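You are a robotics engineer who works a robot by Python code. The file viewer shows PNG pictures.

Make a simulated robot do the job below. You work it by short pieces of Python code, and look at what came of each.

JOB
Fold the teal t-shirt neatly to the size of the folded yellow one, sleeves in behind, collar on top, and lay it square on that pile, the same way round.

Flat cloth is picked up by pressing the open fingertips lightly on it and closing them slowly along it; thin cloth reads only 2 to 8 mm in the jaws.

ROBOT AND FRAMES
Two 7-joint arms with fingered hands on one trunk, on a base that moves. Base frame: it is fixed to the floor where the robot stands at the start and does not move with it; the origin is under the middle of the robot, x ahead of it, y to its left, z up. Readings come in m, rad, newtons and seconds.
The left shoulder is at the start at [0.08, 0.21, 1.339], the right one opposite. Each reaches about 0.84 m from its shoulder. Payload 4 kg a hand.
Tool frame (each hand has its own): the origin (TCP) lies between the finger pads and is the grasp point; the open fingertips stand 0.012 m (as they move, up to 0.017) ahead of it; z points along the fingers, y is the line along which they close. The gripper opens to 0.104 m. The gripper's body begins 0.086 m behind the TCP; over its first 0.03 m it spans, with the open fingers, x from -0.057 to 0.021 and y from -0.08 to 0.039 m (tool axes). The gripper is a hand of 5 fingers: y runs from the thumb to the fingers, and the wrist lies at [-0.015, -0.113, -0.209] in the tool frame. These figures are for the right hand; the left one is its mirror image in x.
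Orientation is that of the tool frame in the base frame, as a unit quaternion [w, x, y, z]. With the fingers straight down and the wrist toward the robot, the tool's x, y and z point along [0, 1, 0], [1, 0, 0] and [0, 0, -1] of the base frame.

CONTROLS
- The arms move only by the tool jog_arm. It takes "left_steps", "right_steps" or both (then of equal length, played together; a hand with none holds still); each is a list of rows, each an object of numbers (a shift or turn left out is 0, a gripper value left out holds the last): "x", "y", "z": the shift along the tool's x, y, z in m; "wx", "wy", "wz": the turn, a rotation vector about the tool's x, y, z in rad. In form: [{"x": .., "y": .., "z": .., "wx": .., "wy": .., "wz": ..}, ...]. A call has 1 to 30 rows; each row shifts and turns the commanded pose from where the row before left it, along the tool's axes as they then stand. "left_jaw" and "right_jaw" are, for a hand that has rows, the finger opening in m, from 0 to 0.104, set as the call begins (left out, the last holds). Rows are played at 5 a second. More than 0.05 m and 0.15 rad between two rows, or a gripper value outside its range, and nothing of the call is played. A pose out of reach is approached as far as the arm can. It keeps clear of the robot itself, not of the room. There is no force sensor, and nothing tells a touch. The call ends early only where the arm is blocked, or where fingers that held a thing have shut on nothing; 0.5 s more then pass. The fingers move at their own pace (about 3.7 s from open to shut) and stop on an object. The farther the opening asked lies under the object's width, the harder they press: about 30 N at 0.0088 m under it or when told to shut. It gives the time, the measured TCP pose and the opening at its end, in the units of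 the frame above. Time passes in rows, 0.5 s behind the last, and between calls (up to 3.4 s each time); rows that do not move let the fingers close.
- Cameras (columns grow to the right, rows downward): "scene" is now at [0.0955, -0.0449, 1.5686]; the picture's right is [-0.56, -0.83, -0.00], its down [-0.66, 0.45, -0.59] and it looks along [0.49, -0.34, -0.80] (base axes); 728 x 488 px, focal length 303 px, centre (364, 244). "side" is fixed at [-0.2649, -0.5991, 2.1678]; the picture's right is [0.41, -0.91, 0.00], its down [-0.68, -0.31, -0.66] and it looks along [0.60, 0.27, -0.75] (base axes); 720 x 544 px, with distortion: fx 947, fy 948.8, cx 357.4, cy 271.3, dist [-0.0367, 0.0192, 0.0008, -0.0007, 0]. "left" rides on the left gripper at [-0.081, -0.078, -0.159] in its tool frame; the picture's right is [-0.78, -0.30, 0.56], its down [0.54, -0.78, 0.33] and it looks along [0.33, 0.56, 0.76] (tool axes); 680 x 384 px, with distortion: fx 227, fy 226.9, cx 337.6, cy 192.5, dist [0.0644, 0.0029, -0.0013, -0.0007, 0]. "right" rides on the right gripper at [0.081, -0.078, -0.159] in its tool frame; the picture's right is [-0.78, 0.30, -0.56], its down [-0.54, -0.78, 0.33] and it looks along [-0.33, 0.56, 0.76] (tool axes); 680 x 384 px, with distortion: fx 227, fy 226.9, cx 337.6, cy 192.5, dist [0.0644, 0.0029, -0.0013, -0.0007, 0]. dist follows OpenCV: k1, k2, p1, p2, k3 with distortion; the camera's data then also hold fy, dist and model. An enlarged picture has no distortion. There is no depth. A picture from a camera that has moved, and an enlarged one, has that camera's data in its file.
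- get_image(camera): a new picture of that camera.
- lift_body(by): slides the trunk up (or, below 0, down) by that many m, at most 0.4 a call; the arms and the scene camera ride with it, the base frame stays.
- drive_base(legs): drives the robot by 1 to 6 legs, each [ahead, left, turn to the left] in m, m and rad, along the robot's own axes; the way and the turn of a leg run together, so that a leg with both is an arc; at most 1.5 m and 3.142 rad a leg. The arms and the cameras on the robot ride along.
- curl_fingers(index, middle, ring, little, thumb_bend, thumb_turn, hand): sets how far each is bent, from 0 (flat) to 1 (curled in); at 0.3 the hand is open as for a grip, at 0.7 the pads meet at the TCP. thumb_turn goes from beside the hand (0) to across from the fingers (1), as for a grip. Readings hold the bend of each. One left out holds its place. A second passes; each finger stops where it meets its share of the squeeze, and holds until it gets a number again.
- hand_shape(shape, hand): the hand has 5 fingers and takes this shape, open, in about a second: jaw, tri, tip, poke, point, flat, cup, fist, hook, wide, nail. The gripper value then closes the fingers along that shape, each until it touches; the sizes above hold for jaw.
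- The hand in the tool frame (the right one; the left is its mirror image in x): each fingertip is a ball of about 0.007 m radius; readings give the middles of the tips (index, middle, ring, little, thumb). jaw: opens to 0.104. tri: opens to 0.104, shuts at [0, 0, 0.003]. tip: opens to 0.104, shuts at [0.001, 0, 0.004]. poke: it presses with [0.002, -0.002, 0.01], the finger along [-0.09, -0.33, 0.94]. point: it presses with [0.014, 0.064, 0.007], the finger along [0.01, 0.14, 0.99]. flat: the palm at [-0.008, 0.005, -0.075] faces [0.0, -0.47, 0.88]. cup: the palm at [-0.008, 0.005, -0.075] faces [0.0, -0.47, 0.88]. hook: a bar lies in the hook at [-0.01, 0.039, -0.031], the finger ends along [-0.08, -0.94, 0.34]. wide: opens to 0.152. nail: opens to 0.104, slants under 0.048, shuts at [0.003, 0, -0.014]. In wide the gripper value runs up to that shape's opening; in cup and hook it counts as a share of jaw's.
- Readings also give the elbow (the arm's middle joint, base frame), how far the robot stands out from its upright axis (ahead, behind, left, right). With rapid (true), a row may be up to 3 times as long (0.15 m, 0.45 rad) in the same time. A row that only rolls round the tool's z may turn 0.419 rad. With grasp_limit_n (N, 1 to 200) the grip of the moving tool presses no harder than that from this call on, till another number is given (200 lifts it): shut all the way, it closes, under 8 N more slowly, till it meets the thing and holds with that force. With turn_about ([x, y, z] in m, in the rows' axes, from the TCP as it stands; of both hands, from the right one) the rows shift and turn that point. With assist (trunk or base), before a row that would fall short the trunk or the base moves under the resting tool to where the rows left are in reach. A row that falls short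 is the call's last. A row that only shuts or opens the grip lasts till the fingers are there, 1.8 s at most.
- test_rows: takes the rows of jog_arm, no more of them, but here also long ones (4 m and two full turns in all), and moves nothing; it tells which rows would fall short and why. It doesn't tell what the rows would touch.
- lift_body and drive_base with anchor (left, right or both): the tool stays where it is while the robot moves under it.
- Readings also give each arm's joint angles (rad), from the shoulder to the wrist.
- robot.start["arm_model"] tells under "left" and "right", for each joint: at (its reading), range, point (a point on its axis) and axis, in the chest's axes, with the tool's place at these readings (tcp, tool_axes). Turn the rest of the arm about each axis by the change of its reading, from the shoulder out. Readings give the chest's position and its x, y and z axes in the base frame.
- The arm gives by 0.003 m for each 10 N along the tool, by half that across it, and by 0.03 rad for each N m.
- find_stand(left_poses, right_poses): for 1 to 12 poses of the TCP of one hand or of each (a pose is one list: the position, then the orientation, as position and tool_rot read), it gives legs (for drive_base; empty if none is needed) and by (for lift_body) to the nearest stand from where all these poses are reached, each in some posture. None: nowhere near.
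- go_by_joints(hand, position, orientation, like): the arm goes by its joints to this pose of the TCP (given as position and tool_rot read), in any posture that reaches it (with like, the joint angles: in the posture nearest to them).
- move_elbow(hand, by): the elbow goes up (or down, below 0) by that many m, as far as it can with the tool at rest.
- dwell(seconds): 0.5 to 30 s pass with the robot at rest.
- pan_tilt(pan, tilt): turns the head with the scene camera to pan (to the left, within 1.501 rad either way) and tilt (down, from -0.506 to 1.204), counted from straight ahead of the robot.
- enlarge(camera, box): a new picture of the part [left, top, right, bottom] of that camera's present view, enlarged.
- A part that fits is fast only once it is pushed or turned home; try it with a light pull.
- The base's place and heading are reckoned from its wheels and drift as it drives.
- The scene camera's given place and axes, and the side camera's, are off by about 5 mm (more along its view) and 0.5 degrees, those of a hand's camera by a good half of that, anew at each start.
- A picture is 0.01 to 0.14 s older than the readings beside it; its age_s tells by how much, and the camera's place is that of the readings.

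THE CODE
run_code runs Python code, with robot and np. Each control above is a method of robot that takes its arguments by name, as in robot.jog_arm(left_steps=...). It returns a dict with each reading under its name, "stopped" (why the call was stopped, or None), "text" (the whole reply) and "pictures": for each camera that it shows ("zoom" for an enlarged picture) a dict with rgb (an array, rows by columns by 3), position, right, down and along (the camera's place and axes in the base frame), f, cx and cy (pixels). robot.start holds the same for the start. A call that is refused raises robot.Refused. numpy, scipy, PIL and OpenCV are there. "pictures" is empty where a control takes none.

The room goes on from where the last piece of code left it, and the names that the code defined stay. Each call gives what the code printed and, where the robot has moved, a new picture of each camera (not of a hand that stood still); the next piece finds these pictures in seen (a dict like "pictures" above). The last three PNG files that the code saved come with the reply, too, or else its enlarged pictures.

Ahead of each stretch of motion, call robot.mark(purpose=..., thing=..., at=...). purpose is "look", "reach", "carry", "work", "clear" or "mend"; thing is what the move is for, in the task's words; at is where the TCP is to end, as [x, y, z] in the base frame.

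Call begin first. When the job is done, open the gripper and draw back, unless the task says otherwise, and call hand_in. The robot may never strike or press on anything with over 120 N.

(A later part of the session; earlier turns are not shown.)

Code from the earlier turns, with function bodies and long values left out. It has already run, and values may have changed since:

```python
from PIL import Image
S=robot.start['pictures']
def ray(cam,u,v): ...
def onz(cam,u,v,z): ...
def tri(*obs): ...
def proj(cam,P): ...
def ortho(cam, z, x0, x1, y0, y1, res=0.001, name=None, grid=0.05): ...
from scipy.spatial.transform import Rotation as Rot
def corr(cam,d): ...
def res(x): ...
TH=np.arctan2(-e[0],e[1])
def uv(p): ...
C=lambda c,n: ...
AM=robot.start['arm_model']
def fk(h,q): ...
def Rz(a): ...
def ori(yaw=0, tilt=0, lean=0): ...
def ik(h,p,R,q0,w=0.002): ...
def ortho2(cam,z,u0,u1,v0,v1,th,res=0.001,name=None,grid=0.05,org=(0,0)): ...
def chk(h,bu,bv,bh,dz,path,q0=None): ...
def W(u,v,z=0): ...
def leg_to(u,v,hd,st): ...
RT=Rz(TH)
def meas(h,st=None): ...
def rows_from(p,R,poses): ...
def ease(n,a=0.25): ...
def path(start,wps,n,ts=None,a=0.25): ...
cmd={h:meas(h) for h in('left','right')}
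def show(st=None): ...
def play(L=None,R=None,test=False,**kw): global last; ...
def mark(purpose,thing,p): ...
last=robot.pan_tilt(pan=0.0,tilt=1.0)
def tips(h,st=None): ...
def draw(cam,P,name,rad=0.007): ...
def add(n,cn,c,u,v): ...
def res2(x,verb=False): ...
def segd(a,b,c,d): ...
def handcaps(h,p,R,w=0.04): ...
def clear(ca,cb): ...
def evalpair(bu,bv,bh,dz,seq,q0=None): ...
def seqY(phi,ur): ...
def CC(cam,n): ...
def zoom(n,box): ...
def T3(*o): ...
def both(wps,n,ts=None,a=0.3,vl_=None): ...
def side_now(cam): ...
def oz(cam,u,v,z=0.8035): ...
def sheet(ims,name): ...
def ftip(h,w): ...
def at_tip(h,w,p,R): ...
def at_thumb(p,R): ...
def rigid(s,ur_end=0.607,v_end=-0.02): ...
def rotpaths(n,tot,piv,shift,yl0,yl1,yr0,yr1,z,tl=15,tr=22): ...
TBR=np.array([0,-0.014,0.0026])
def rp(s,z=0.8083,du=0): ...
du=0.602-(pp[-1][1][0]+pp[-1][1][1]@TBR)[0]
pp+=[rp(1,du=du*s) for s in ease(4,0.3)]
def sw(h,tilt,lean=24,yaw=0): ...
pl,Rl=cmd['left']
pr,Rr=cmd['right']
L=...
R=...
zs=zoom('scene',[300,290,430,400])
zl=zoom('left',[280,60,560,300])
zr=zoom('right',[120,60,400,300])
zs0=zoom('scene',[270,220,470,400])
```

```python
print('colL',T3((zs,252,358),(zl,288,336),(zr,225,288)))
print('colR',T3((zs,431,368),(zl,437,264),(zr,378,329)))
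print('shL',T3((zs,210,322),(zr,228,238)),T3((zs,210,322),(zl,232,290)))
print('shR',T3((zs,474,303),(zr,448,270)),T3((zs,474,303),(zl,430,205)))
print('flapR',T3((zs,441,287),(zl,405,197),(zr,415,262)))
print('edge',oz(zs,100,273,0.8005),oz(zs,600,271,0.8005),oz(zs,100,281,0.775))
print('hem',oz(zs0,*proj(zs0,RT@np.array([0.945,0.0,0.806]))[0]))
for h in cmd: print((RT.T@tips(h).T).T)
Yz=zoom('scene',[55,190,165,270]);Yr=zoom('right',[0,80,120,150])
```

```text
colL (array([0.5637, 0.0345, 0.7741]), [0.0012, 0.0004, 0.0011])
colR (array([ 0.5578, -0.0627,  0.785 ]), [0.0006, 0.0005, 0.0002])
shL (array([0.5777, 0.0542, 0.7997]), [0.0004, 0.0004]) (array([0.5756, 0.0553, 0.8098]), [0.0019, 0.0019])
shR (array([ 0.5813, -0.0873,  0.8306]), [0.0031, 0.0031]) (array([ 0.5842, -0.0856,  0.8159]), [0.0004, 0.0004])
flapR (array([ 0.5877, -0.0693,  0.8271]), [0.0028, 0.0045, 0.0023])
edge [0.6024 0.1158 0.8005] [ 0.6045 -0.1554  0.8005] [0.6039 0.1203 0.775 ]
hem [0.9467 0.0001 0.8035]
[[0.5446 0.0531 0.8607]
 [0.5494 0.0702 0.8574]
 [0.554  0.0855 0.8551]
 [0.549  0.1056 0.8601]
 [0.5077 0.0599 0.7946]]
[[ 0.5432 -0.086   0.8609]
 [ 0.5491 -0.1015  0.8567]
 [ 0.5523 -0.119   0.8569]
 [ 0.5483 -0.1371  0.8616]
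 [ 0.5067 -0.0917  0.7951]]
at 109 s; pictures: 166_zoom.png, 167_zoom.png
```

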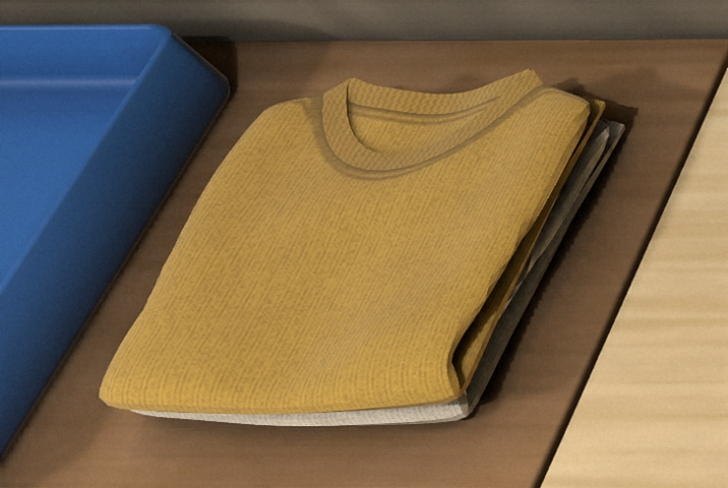

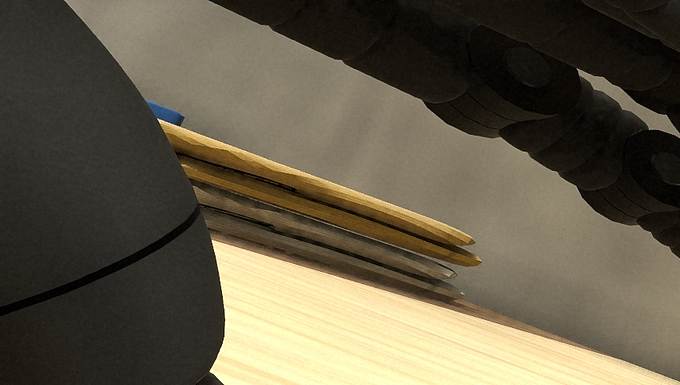

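```python
print('ytop',T3((Yz,589,103),(Yr,474,241)),'ylow',T3((Yz,604,103),(Yr,481,262)),'wlow',T3((Yz,624,125),(Yr,464,295)))
VL,VR=0.040,-0.069
OL,OR=sw('left',60),sw('right',60)
def byT(w,u,z):
    t=np.array([0,-(w/2+0.0075),0.0025])
    return (np.array([u,VL,z])-OL@t,OL),(np.array([u,VR,z])-OR@t,OR)
a0,b0=byT(0.09,0.525,0.757);a1,b1=byT(0.09,0.584,0.757)
a0=(a0[0]+[0,0.012,0],OL);b0=(b0[0]+[0,-0.012,0],OR)
L=path(cmd['left'],[a0,a1],11,ts=[0.5,1]);R=path(cmd['right'],[b0,b1],11,ts=[0.5,1])
print(min(clear(handcaps('left',*a,0.09),handcaps('right',*b,0.09)) for a,b in zip(L,R)))
mark('reach','teal t-shirt',a1[0])
play(L,R,left_jaw=0.09,right_jaw=0.09)
for h in cmd: print((RT.T@tips(h).T).T)
zl=zoom('left',[280,100,640,384]);zr=zoom('right',[40,100,400,384]);sheet([zl,zr],'a.png')
```

```text
ytop (array([1.0202, 0.6402, 0.8367]), [0.0007, 0.0007]) ylow (array([1.0283, 0.641 , 0.8273]), [0.0012, 0.0012]) wlow (array([1.03  , 0.6434, 0.8073]), [0.0011, 0.0011])
0.04038157157538212
t 112.0 stopped None
left [0.6086 0.0392 0.8027] err mm [ 0.4 -1.8 -0.9] rot [-0.004  0.002  0.002] w 0.089 elb [0.28 0.11 1.07] q [0.583, -0.424, -0.173, 0.745, 2.367, -1.443, -2.754]
right [ 0.6082 -0.0703  0.8027] err mm [-0.1 -0.3 -0.9] rot [ 0.002 -0.003  0.005] w 0.0897 elb [ 0.32 -0.3   1.06] q [-0.616, -0.284, -0.318, 0.719, 0.572, 1.405, -0.11]
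[[0.636  0.0325 0.8471]
 [0.6418 0.0486 0.8441]
 [0.6449 0.0657 0.843 ]
 [0.6359 0.0836 0.8438]
 [0.5842 0.0381 0.755 ]]
[[ 0.635  -0.0633  0.8476]
 [ 0.6408 -0.0783  0.8435]
 [ 0.6448 -0.0947  0.8417]
 [ 0.6356 -0.115   0.8429]
 [ 0.5849 -0.0688  0.7553]]
at 112 s; pictures: scene, right, left, side, a.png
```

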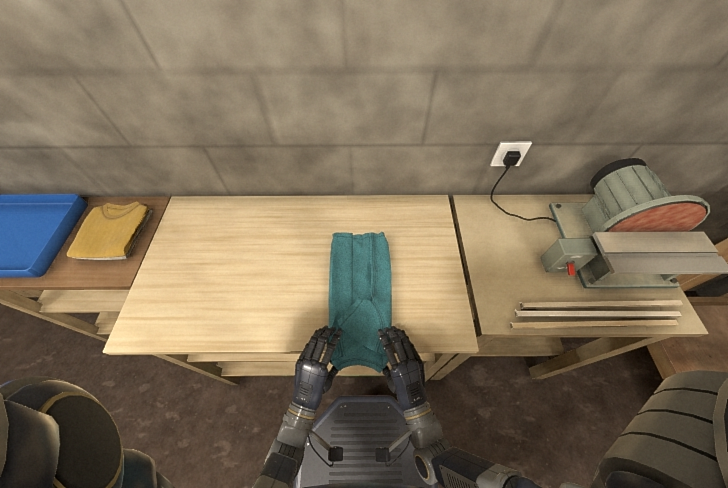

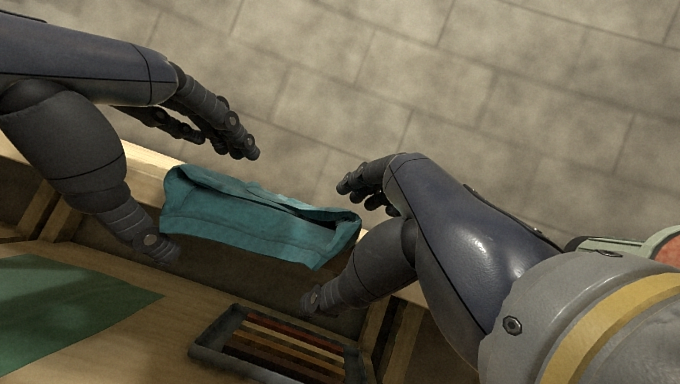

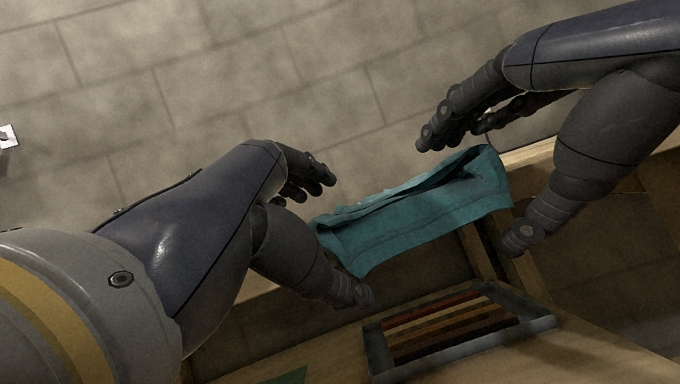

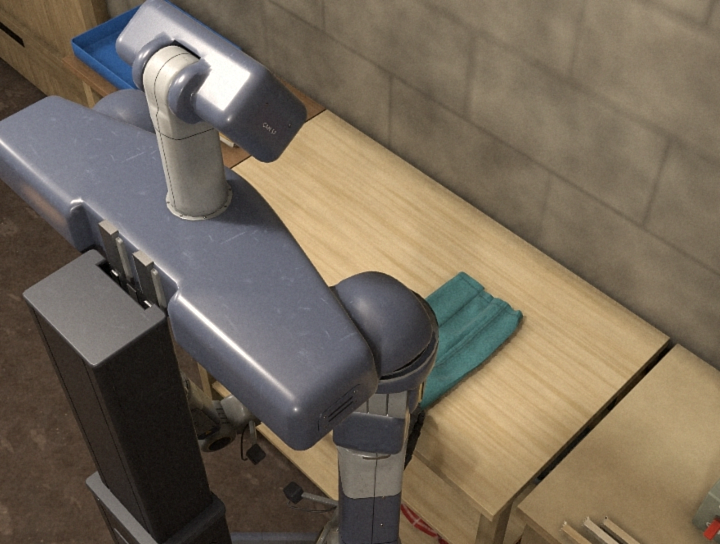

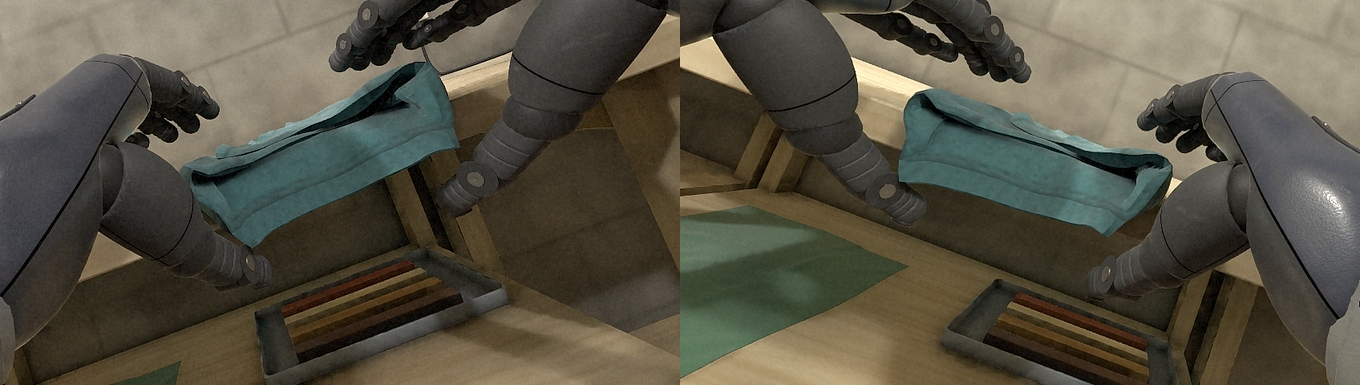

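```python
ws=[0,0.015,0.03,0.06,0.09];us=[0.593,0.591,0.589,0.587,0.584];zs_=[0.809,0.795,0.782,0.765,0.757]
pp=[]
for i in range(19):
    w=max(0,0.09-0.0057*(i+1));pp.append(byT(w,np.interp(w,ws,us),np.interp(w,ws,zs_)))
mark('reach','teal t-shirt',pp[-1][0][0])
play([p[0] for p in pp],[p[1] for p in pp],left_jaw=0.0,right_jaw=0.0)
for h in cmd: print((RT.T@tips(h).T).T)
zl=zoom('left',[280,100,640,384]);zr=zoom('right',[40,100,400,384]);sheet([zl,zr],'a.png')
zs0=zoom('scene',[270,220,470,400]);ortho2(zs0,0.806,0.52,1.0,-0.22,0.2,TH,0.0006,'b.png',0.02);
```

```text
t 116.3 stopped None
left [0.5949 0.0397 0.8161] err mm [ 0.1 -1.3 -0.5] rot [-0.003 -0.     0.004] w 0.0 elb [0.26 0.1  1.08] q [0.559, -0.494, -0.126, 0.84, 2.346, -1.442, -2.724]
right [ 0.5952 -0.0707  0.8166] err mm [ 0.5 -0.7 -0. ] rot [ 0.003 -0.006  0.005] w 0.0 elb [ 0.31 -0.31  1.06] q [-0.614, -0.351, -0.325, 0.819, 0.567, 1.384, -0.145]
[[0.5981 0.0325 0.8179]
 [0.6036 0.0475 0.8126]
 [0.6045 0.0654 0.8103]
 [0.6204 0.0828 0.8481]
 [0.592  0.0384 0.8054]]
[[ 0.5973 -0.0626  0.8175]
 [ 0.6039 -0.0805  0.8121]
 [ 0.6051 -0.0953  0.8115]
 [ 0.621  -0.1147  0.8461]
 [ 0.5902 -0.0698  0.804 ]]
at 117 s; pictures: scene, right, left, side, a.png, b.png
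```

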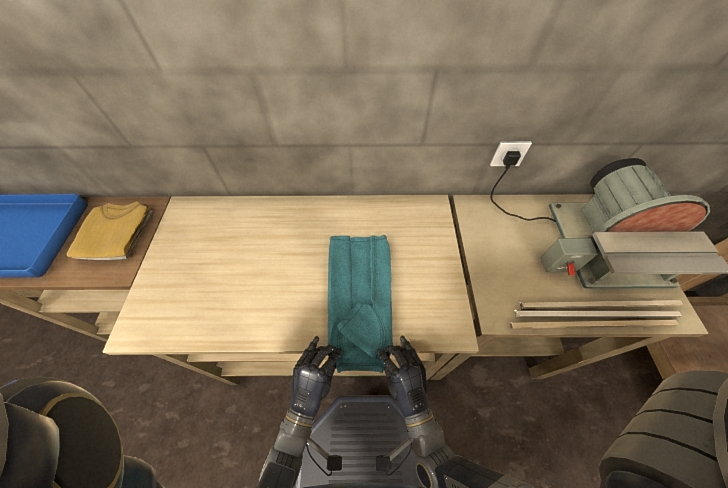

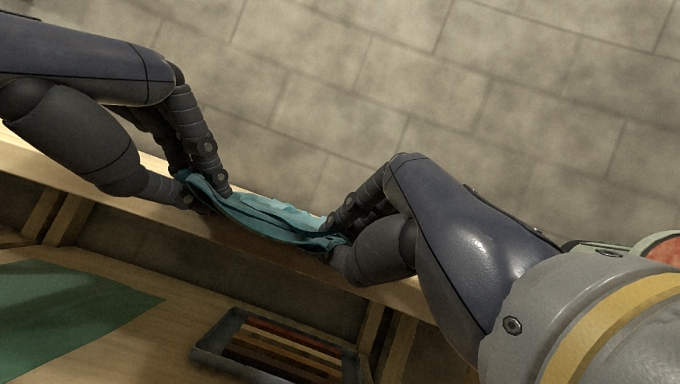

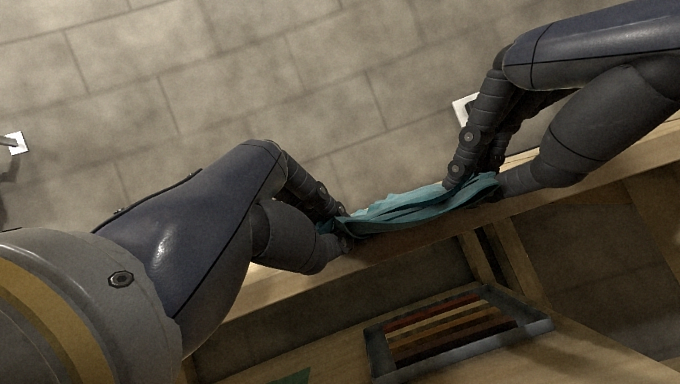

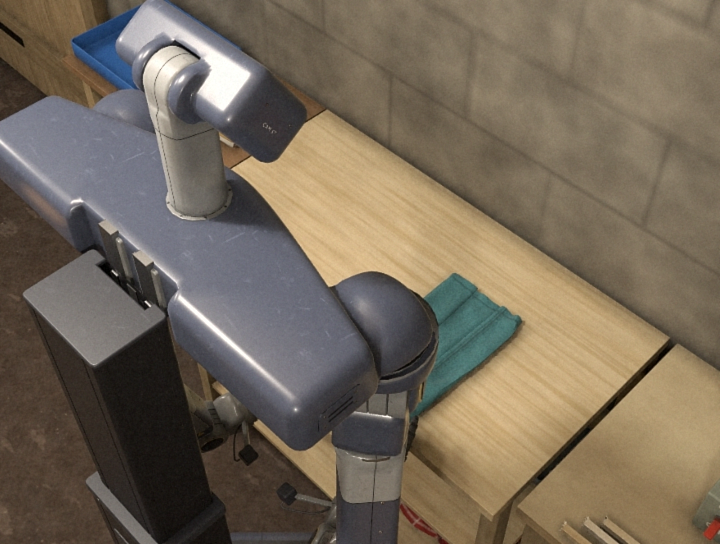

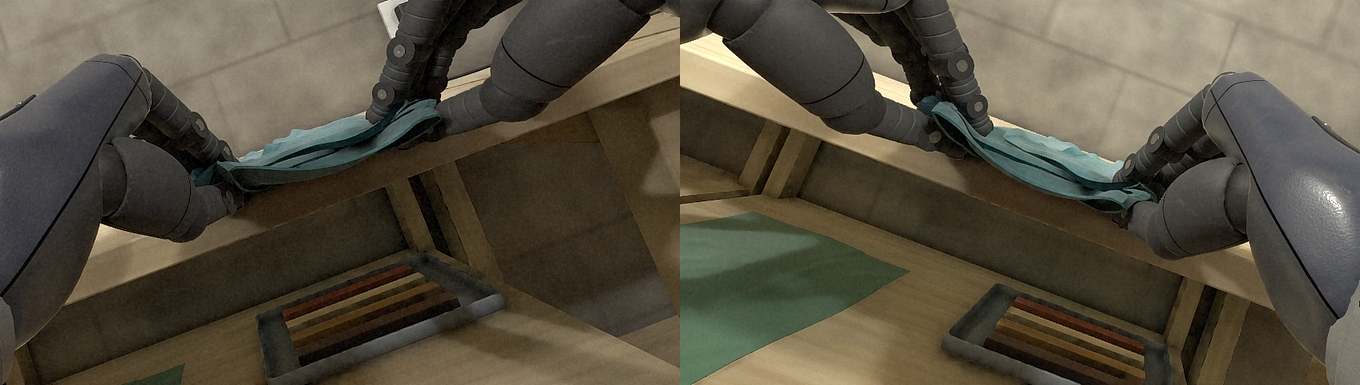

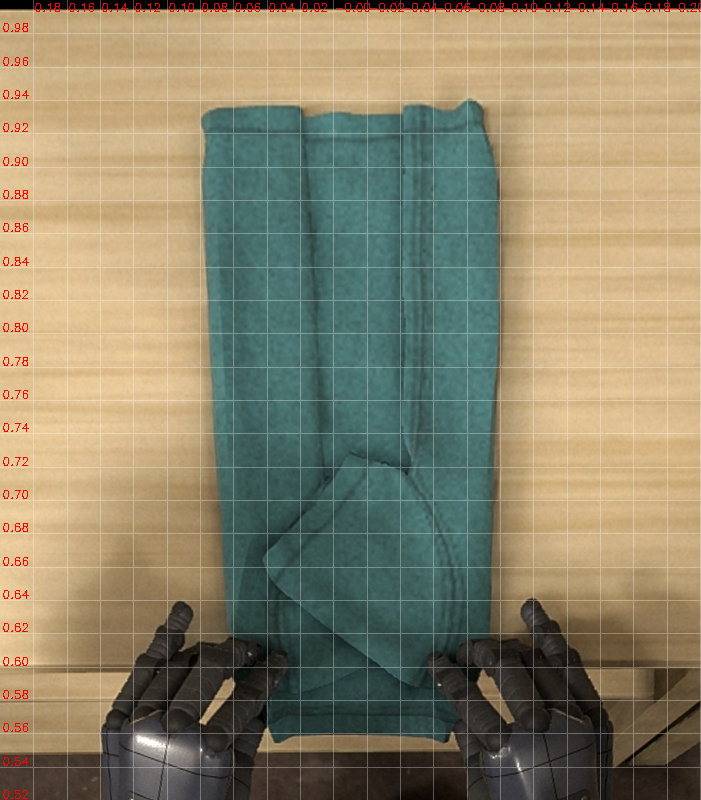

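```python
def pair(u,z,t,vc=-0.0145,half=0.0555,yaw=0):
    d=Rz(np.radians(yaw))@np.array([0,half,0])
    c=np.array([u,vc,z]);return (c+d,sw('left',t,24,yaw)),(c-d,sw('right',t,24,yaw))
q0={h:np.array(AM[h]['at']) for h in cmd}
for dz in(0,-0.06,-0.11):
    for u,z,t in((1.03,1.2,15),(0.85,1.01,15),(0.92,0.93,0),(0.99,0.86,-8),(0.99,0.86,-18),(1.03,0.87,-5)):
        a,b=pair(u,z,t,-0.026);print(dz,u,z,t,evalpair(0.325,-0.026,0,dz,[(*a,*b)],q0))
wp=[pair(0.615,0.85,57),pair(0.73,0.985,38),pair(0.88,1.13,22),pair(0.985,1.22,15)]
L=path(cmd['left'],[w[0] for w in wp],26,a=0.25);R=path(cmd['right'],[w[1] for w in wp],26,a=0.25)
r=play(L,R,test=True)
```

```text
0 1.03 1.2 15 (0.0, 0.75, 0.47, 0.04)
0 0.85 1.01 15 (0.0, 0.78, 0.35, 0.04)
0 0.92 0.93 0 (0.0, 0.98, 0.47, 0.04)
0 0.99 0.86 -8 (0.0, 0.41, 0.58, 0.04)
0 0.99 0.86 -18 (0.004, 0.03, 0.6, 0.04)
0 1.03 0.87 -5 (0.002, 0.03, 0.6, 0.04)
-0.06 1.03 1.2 15 (0.0, 0.65, 0.48, 0.04)
-0.06 0.85 1.01 15 (0.0, 0.67, 0.32, 0.04)
-0.06 0.92 0.93 0 (0.0, 0.81, 0.44, 0.04)
-0.06 0.99 0.86 -8 (0.0, 0.67, 0.55, 0.04)
-0.06 0.99 0.86 -18 (0.0, 0.39, 0.58, 0.04)
-0.06 1.03 0.87 -5 (0.0, 0.43, 0.58, 0.04)
-0.11 1.03 1.2 15 (0.0, 0.59, 0.49, 0.04)
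-0.11 0.85 1.01 15 (0.0, 0.61, 0.3, 0.04)
-0.11 0.92 0.93 0 (0.0, 0.67, 0.42, 0.04)
-0.11 0.99 0.86 -8 (0.0, 0.8, 0.53, 0.04)
-0.11 0.99 0.86 -18 (0.0, 0.56, 0.56, 0.04)
-0.11 1.03 0.87 -5 (0.0, 0.59, 0.56, 0.04)
left hand would fall short: row 15, 16, 17, 18, 19, 20, 21, 22, 23, 24, 25, 26 (row 15: joint 1, 5 at its end (1 is at the shoulder); short by 0.016 m and 0.017 rad; another posture of the arm reaches the last pose; with assist the robot looks for a place from which the rows are in reach)
left fingertips at the last pose, as now bent (base frame): [[0.932, -0.332, 1.22], [0.937, -0.318, 1.212], [0.942, -0.301, 1.209], [0.983, -0.298, 1.224], [0.921, -0.321, 1.215]]
right fingertips at the last pose, as now bent (base frame): [[0.892, -0.423, 1.221], [0.887, -0.44, 1.212], [0.881, -0.453, 1.211], [0.908, -0.484, 1.225], [0.877, -0.424, 1.215]]
at 117 s; pictures: scene, side
```

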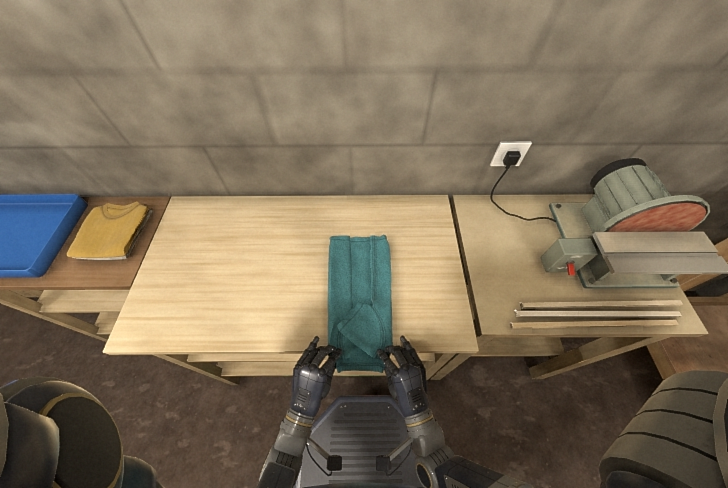

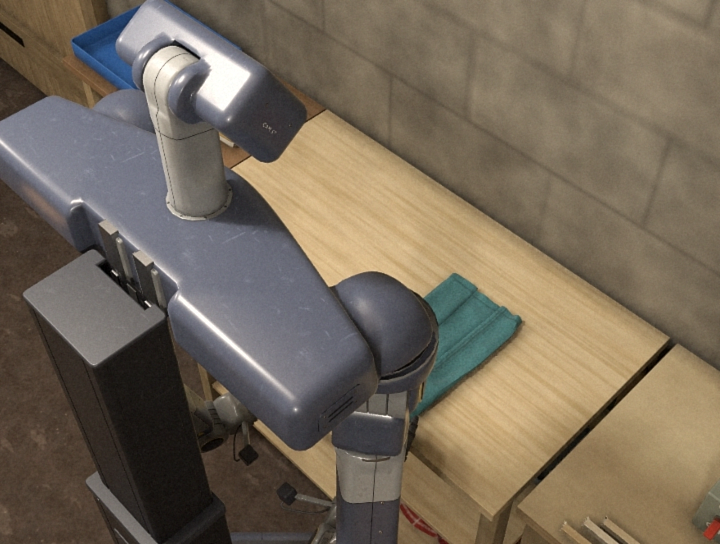

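```python
def tst(L,R):
    r=robot.test_rows(left_steps=rows_from(*cmd['left'],L),right_steps=rows_from(*cmd['right'],R))
    return [l for l in r['text'].split('\n') if 'fingertips' not in l]
opts={
'a':[(0.615,0.85,55),(0.73,0.965,25),(0.88,1.11,15),(0.985,1.22,15)],
'b':[(0.615,0.85,50),(0.70,0.93,15),(0.88,1.11,8),(0.985,1.22,15)],
'c':[(0.615,0.85,58),(0.75,0.95,45),(0.90,1.10,30),(0.985,1.22,15)],
'd':[(0.61,0.85,45),(0.66,0.91,15),(0.80,1.04,5),(0.985,1.22,15)],
'e':[(0.63,0.85,55),(0.78,0.93,30),(0.92,1.07,15),(0.985,1.22,15)],
}
for k,o in opts.items():
    wp=[pair(*x) for x in o]
    L=path(cmd['left'],[w[0] for w in wp],26,a=0.25);R=path(cmd['right'],[w[1] for w in wp],26,a=0.25)
    try: print(k,tst(L,R))
    except Exception as e: print(k,e)
```

```text
a ['left hand would fall short: row 13, 14, 15, 16, 17, 18, 19, 20, 21, 22, 23, 24, 25 (row 13: joint 1, 5 at its end (1 is at the shoulder); short by 0.019 m and 0.017 rad; another posture of the arm reaches the last pose; with assist the robot looks for a place from which the rows are in reach)']
b ['left hand would fall short: row 11, 12, 13, 14, 15, 16, 17, 18, 19, 20, 21, 22, 23, 24, 26 (row 11: joint 1, 5 at its end (1 is at the shoulder); short by 0.028 m and 0.017 rad; another posture of the arm reaches the last pose; with assist the robot looks for a place from which the rows are in reach)']
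c ['every row is in reach']
d ['left hand would fall short: row 10, 11, 12, 13, 14, 15, 16, 17, 18, 19, 20, 21, 22, 23, 24, 25, 26 (row 10: joint 1, 5 at its end (1 is at the shoulder); short by 0.019 m and 0.017 rad; another posture of the arm reaches the last pose; with assist the robot looks for a place from which the rows are in reach)']
e ['every row is in reach']
at 117 s; pictures: scene, side
```

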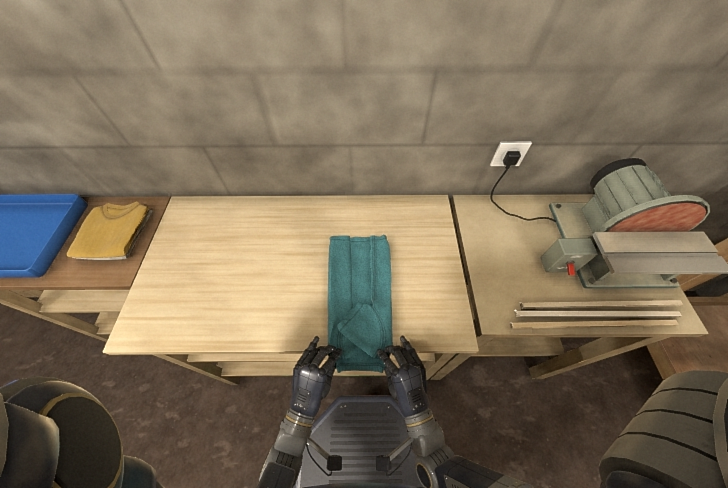

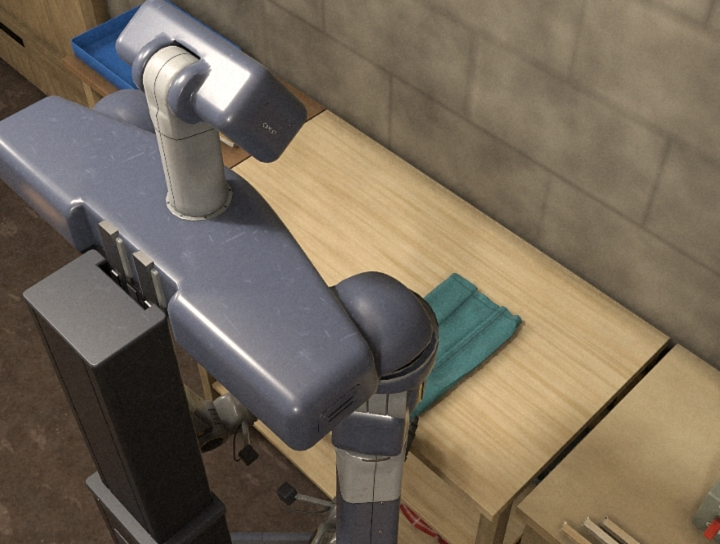

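```python
opts=[[(0.61,0.85,59),(0.72,0.97,50),(0.85,1.11,36),(0.93,1.195,24),(0.985,1.22,18)],
[(0.615,0.85,58),(0.735,0.96,47),(0.865,1.11,33),(0.94,1.195,22),(0.985,1.22,18)],
[(0.615,0.85,58),(0.75,0.955,45),(0.875,1.10,31),(0.945,1.195,22),(0.985,1.22,18)]]
ok=None
for o in opts:
    wp=[pair(*x) for x in o]
    L=path(cmd['left'],[w[0] for w in wp],28,a=0.25);R=path(cmd['right'],[w[1] for w in wp],28,a=0.25)
    t=tst(L,R);print(t)
    if t[0].startswith('every'): ok=(L,R);break
if ok:
    mark('carry','teal t-shirt',L[-1][0])
    play(*ok)
    zs=zoom('scene',[280,60,460,260]);zd=zoom('side',[400,60,640,380]);zl=zoom('left',[280,150,600,384]);zr=zoom('right',[80,150,400,384])
    sheet([zs,zd],'a.png');sheet([zl,zr],'b.png')
```

```text
['every row is in reach']
t 123.7 stopped None
left [0.9848 0.0405 1.2194] err mm [-0.2 -0.5 -0.6] rot [-0.  0. -0.] w 0.0 elb [0.63 0.25 1.16] q [0.232, 0.972, -0.534, 1.459, 0.496, -1.232, 0.541]
right [ 0.985  -0.0725  1.22  ] err mm [ 0.  -2.5  0. ] rot [ 0.004 -0.006  0.003] w 0.0 elb [ 0.64 -0.32  1.17] q [0.293, 1.021, -0.689, 1.466, 0.522, -1.19, 0.672]
at 125 s; pictures: scene, right, left, side, a.png, b.png
```

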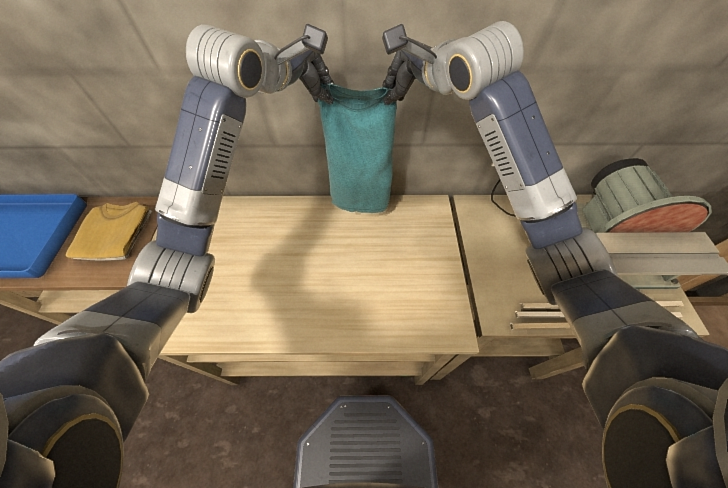

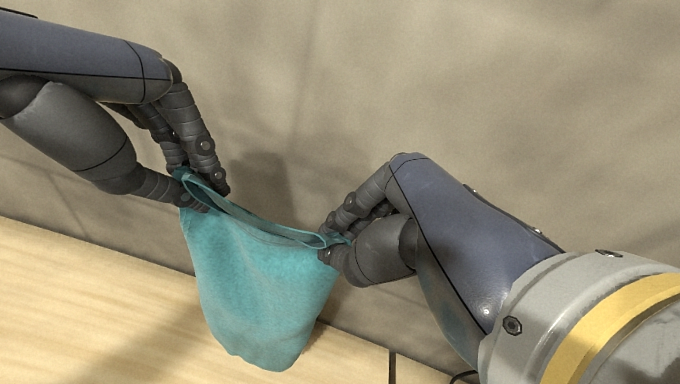

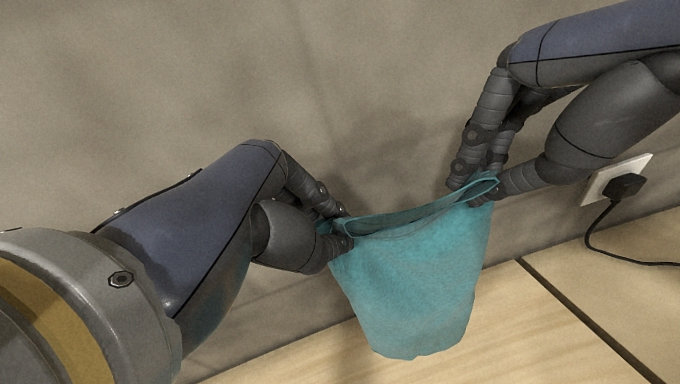

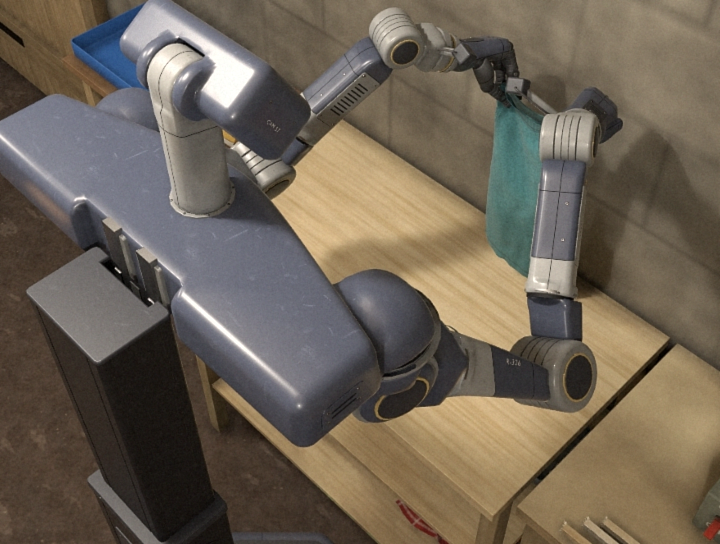

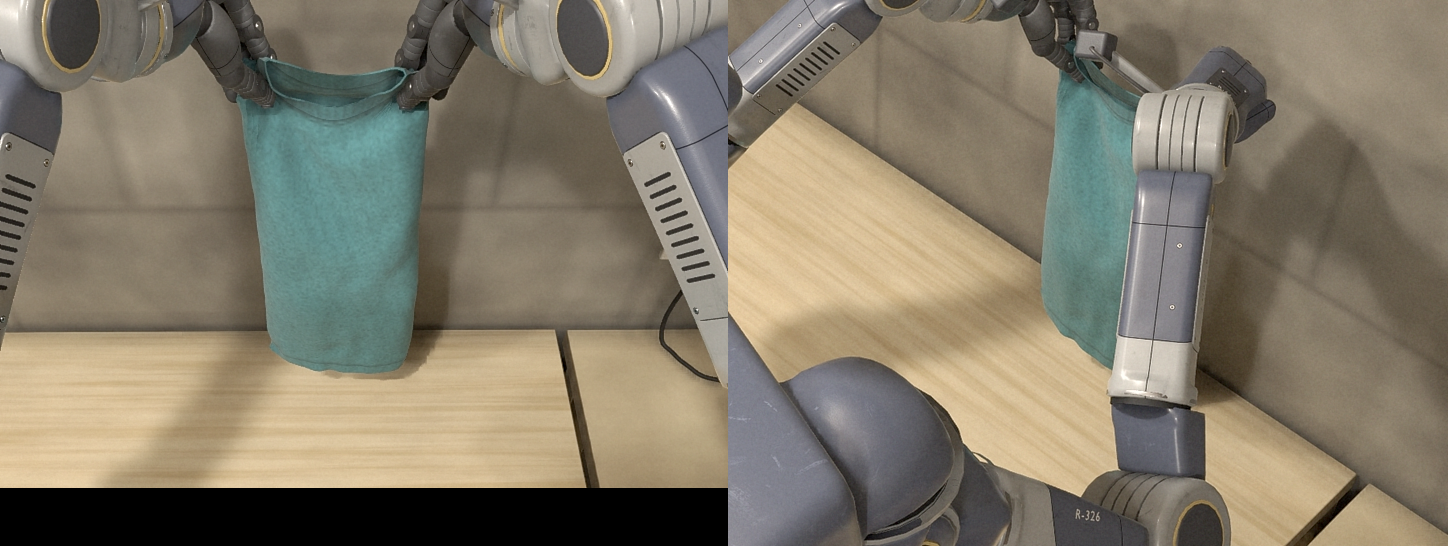

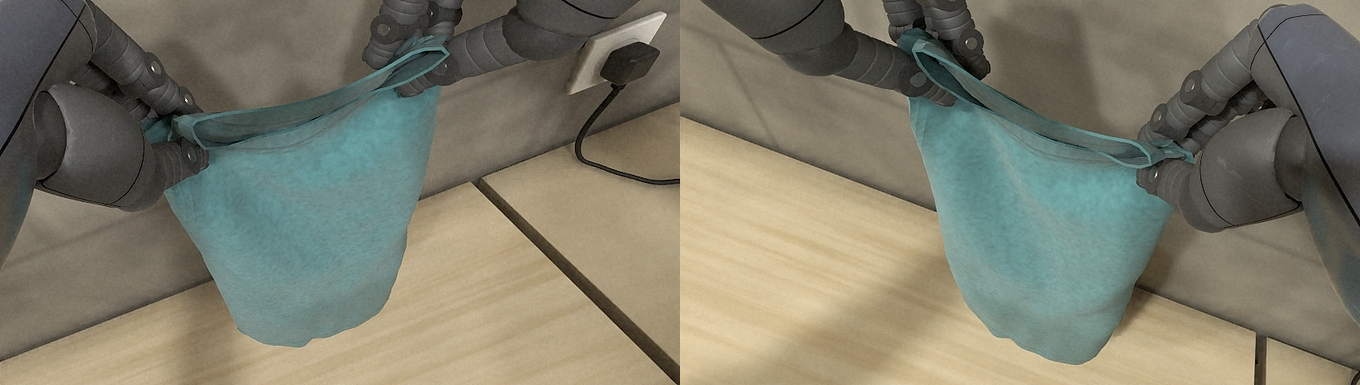

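```python
print('mid',T3((zs,322,371),(zl,305,345),(zr,316,336)))
zdn=side_now(robot.enlarge(camera='side',box=[470,200,560,290])['pictures']['zoom'])
zs1=zoom('scene',[320,180,410,225]);zl1=zoom('left',[350,300,490,375]);zr1=zoom('right',[190,310,330,384])
sheet([zs1,zdn],'a.png');sheet([zl1,zr1],'b.png')
for u in(0.985,1.0,1.02):
    for px in((271,349),(403,368)):
        o,r=ray(zs,*px);o=RT.T@o;r=RT.T@r;print(u,o+r*(u-o[0])/r[0])
```

```text
mid (array([0.974 , 0.0094, 0.8729]), [0.0009, 0.0012, 0.0017])
0.985 [0.985  0.0667 0.8984]
0.985 [ 0.985  -0.0866  0.8638]
1.0 [1.     0.0693 0.8805]
1.0 [ 1.     -0.0882  0.8449]
1.02 [1.02   0.0728 0.8566]
1.02 [ 1.02   -0.0903  0.8197]
at 125 s; pictures: a.png, b.png
```

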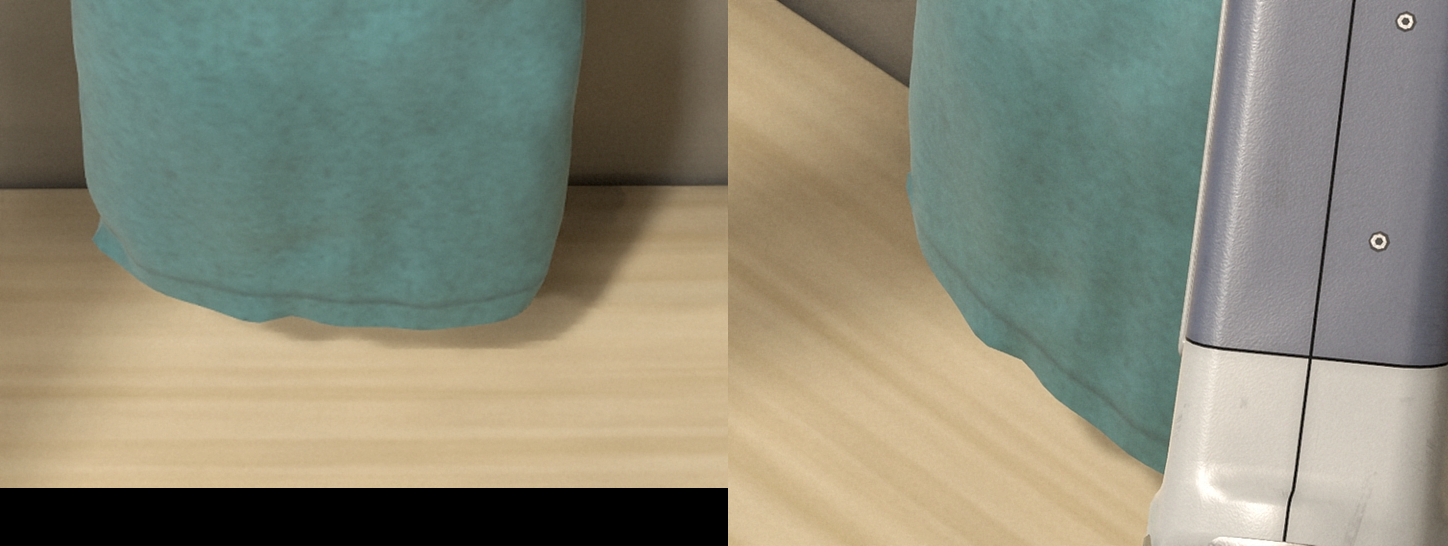

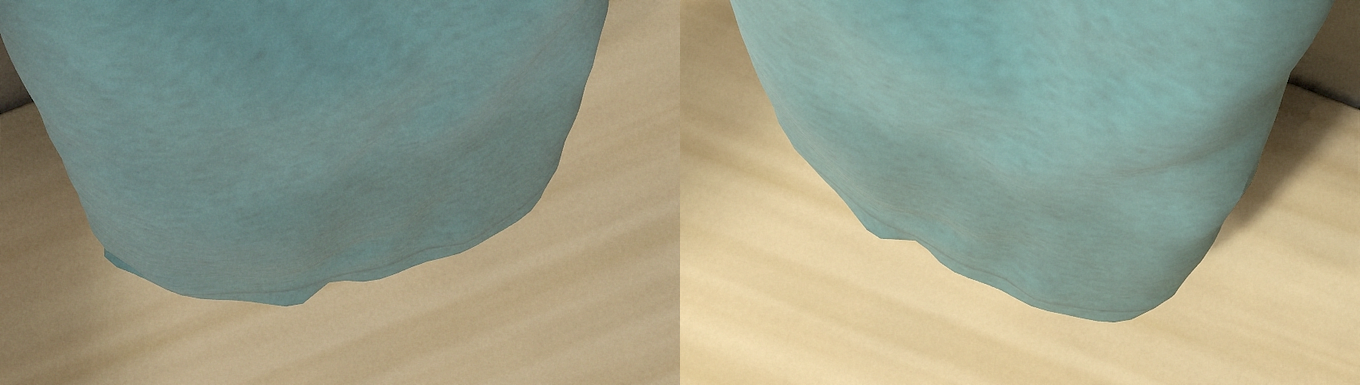

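```python
print(oz(CC(S['left'],'left'),297,378,0.0),oz(CC(S['left'],'left'),297,378,0.3))
a=ortho2(CC(S['left'],'left'),0.0,-0.4,1.1,-0.2,1.8,TH,0.003,None,0.2)
b=ortho2(CC(S['scene'],'scene'),0.0,-0.4,1.1,-0.2,1.8,TH,0.003,None,0.2)
Image.fromarray(np.hstack([a,b])).save('a.png')
```

```text
[-0.0241  1.1535  0.    ] [0.0834 0.8888 0.3   ]
at 125 s; pictures: a.png
```

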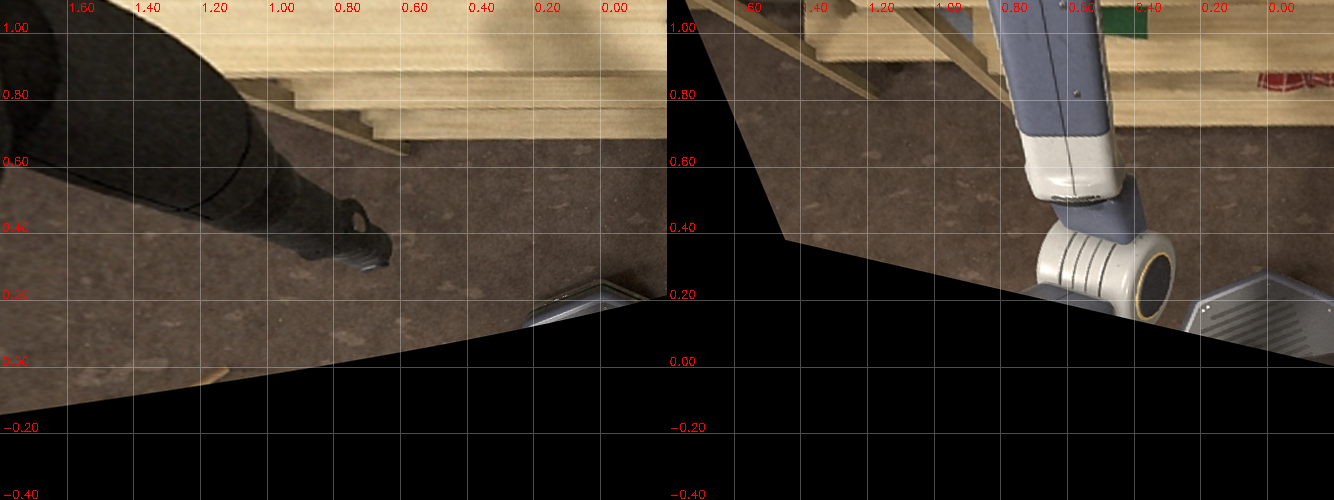

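```python
def resync():
    for h in cmd: cmd[h]=meas(h)
lg=leg_to(0.322,0.714,0.55,last);print(lg)
old=last;rel={h:(cmd[h][0]-meas(h)[0]) for h in cmd}
mark('carry','teal t-shirt',(0.985,0.78,1.22))
last=robot.drive_base(legs=[lg]);print(last['stopped'])
resync();show()
x,y,hh=last['robot x, y, heading'];print(uv([x,y,0]),np.degrees(hh-TH))
Yz=zoom('scene',[300,170,430,280]);zl=zoom('left',[330,270,570,384]);zr=zoom('right',[110,270,350,384]);zd=robot.enlarge(camera='side',box=[170,30,340,170])['pictures']['zoom']
ortho2(Yz,0.83,0.80,1.10,0.59,0.87,TH,0.0005,'y.png',0.02);sheet([Yz,zd],'a.png');sheet([zl,zr],'b.png')
```

```text
[0.00837753110825957, 0.7402317062983993, -2.1983345313558722e-05]
None
t 128.5 stopped None
left [0.983 0.784 1.22 ] err mm [0. 0. 0.] rot [0. 0. 0.] w 0.0 elb [0.62 0.99 1.16] q [0.234, 0.974, -0.534, 1.459, 0.497, -1.234, 0.539]
right [0.9839 0.6703 1.2204] err mm [0. 0. 0.] rot [0. 0. 0.] w 0.0 elb [0.64 0.42 1.17] q [0.295, 1.021, -0.689, 1.468, 0.522, -1.19, 0.672]
[0.3158 0.7058 0.    ] 1.1242173480368702
at 129 s; pictures: scene, right, left, side, y.png, a.png, b.png
```

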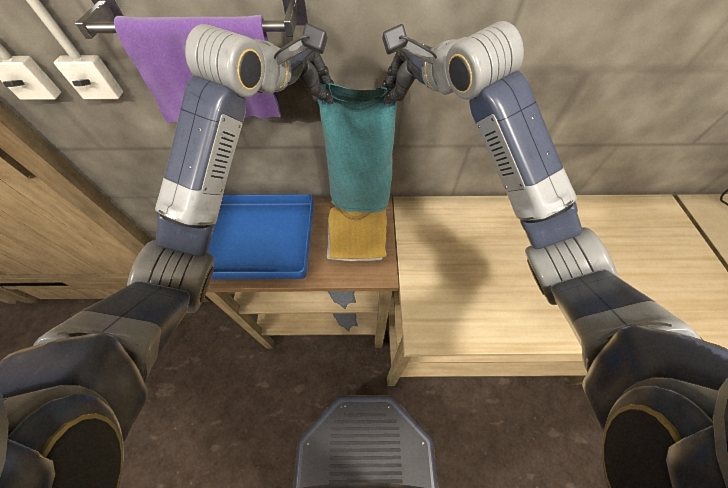

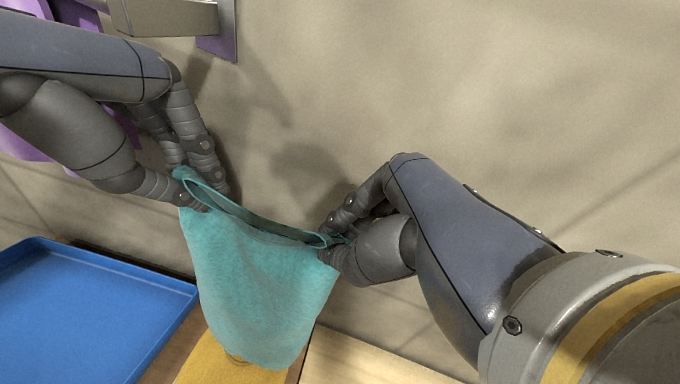

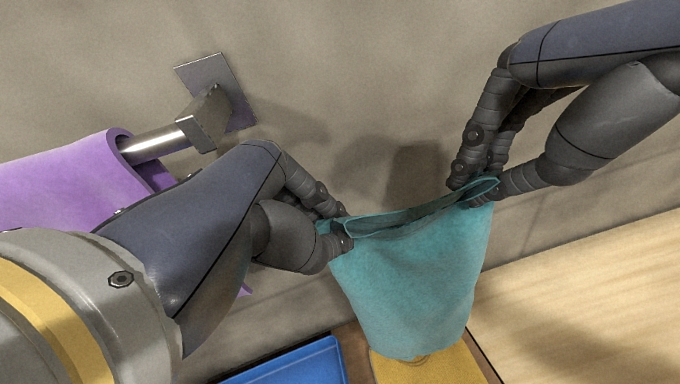

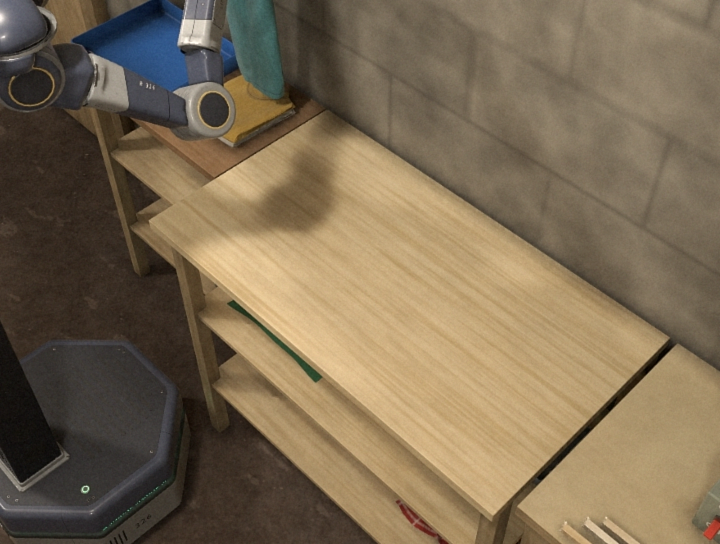

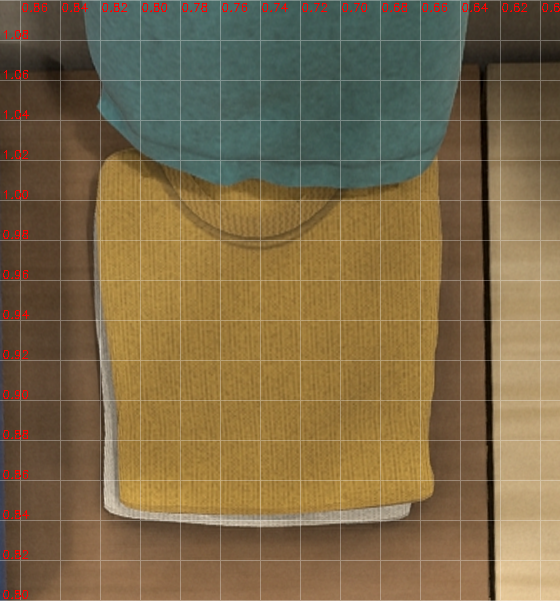

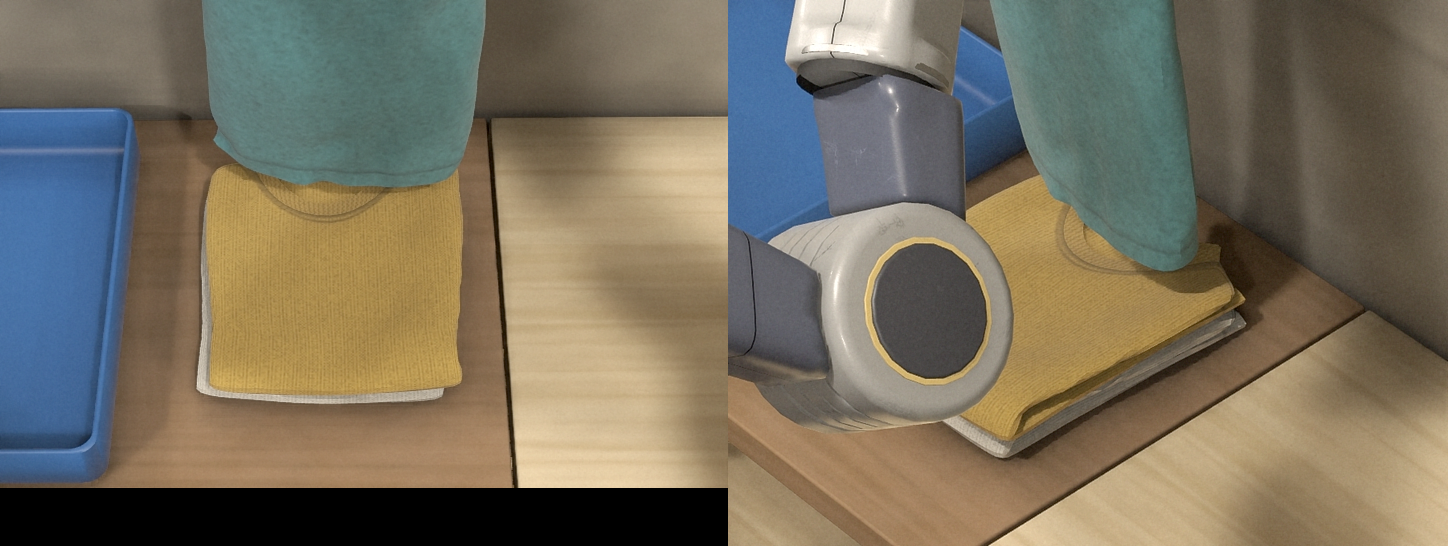

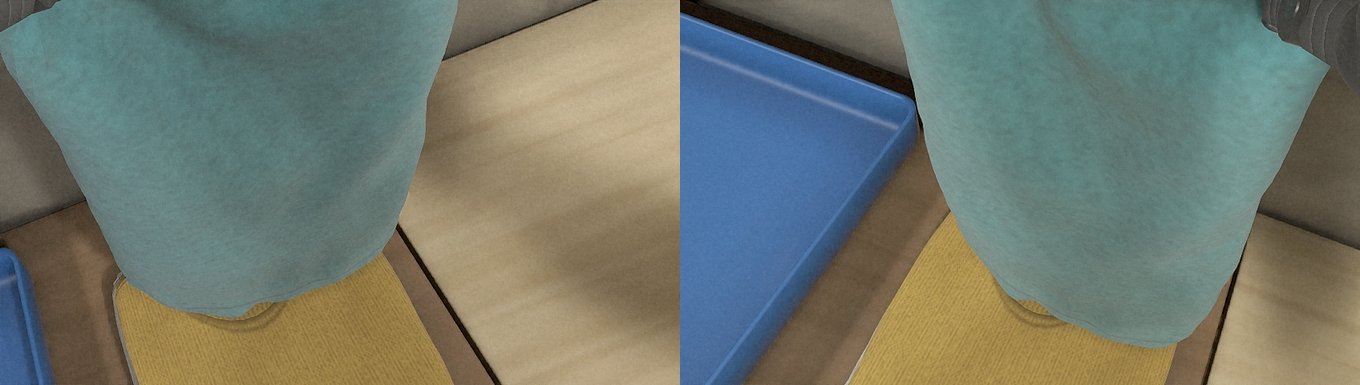

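```python
sc,le,ri=[CC(seen[n],n) for n in('scene','left','right')]
zs=zoom('scene',[220,0,350,130]);zl=zoom('left',[90,40,290,310]);zr=zoom('right',[0,0,260,170])
sheet([zs,zl],'a.png');sheet([zr],'b.png')
print('plate lower right',T3((le,256,124),(ri,237,62)))
print('bracket front low right',T3((le,217,149),(ri,132,36)))
print('towel corner',T3((le,250,293),(sc,281,116)))
for c in handcaps('left',*cmd['left'],0):print(c)
print((RT.T@tips('left').T).T)
```

```text
plate lower right (array([1.1009, 0.8263, 1.2877]), [0.001, 0.001])
bracket front low right (array([1.0007, 0.8335, 1.3099]), [0.0001, 0.0001])
towel corner (array([0.9965, 0.8892, 1.1632]), [0.0006, 0.0006])
(array([0.8175, 0.8816, 1.3606]), array([0.8735, 0.8592, 1.325 ]), 0.05)
(array([0.8891, 0.852 , 1.3128]), array([0.965 , 0.8279, 1.2742]), 0.042)
(array([0.8536, 0.7739, 1.3652]), array([0.8536, 0.7739, 1.3652]), 0.026)
(array([0.8536, 0.7739, 1.3652]), array([0.8459, 0.8563, 1.3483]), 0.012)
(array([0.9899, 0.7785, 1.2248]), array([0.9941, 0.8273, 1.2172]), 0.009)
(array([0.9977, 0.7951, 1.2715]), array([1.0026, 0.8456, 1.2553]), 0.012)
(array([0.9754, 0.7839, 1.2175]), array([0.9278, 0.808 , 1.2597]), 0.014)
[[0.988  0.7749 1.2196]
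 [0.987  0.792  1.2116]
 [0.9862 0.8097 1.2092]
 [1.0229 0.8284 1.2267]
 [0.9745 0.7828 1.2143]]
at 130 s; pictures: a.png, b.png
```

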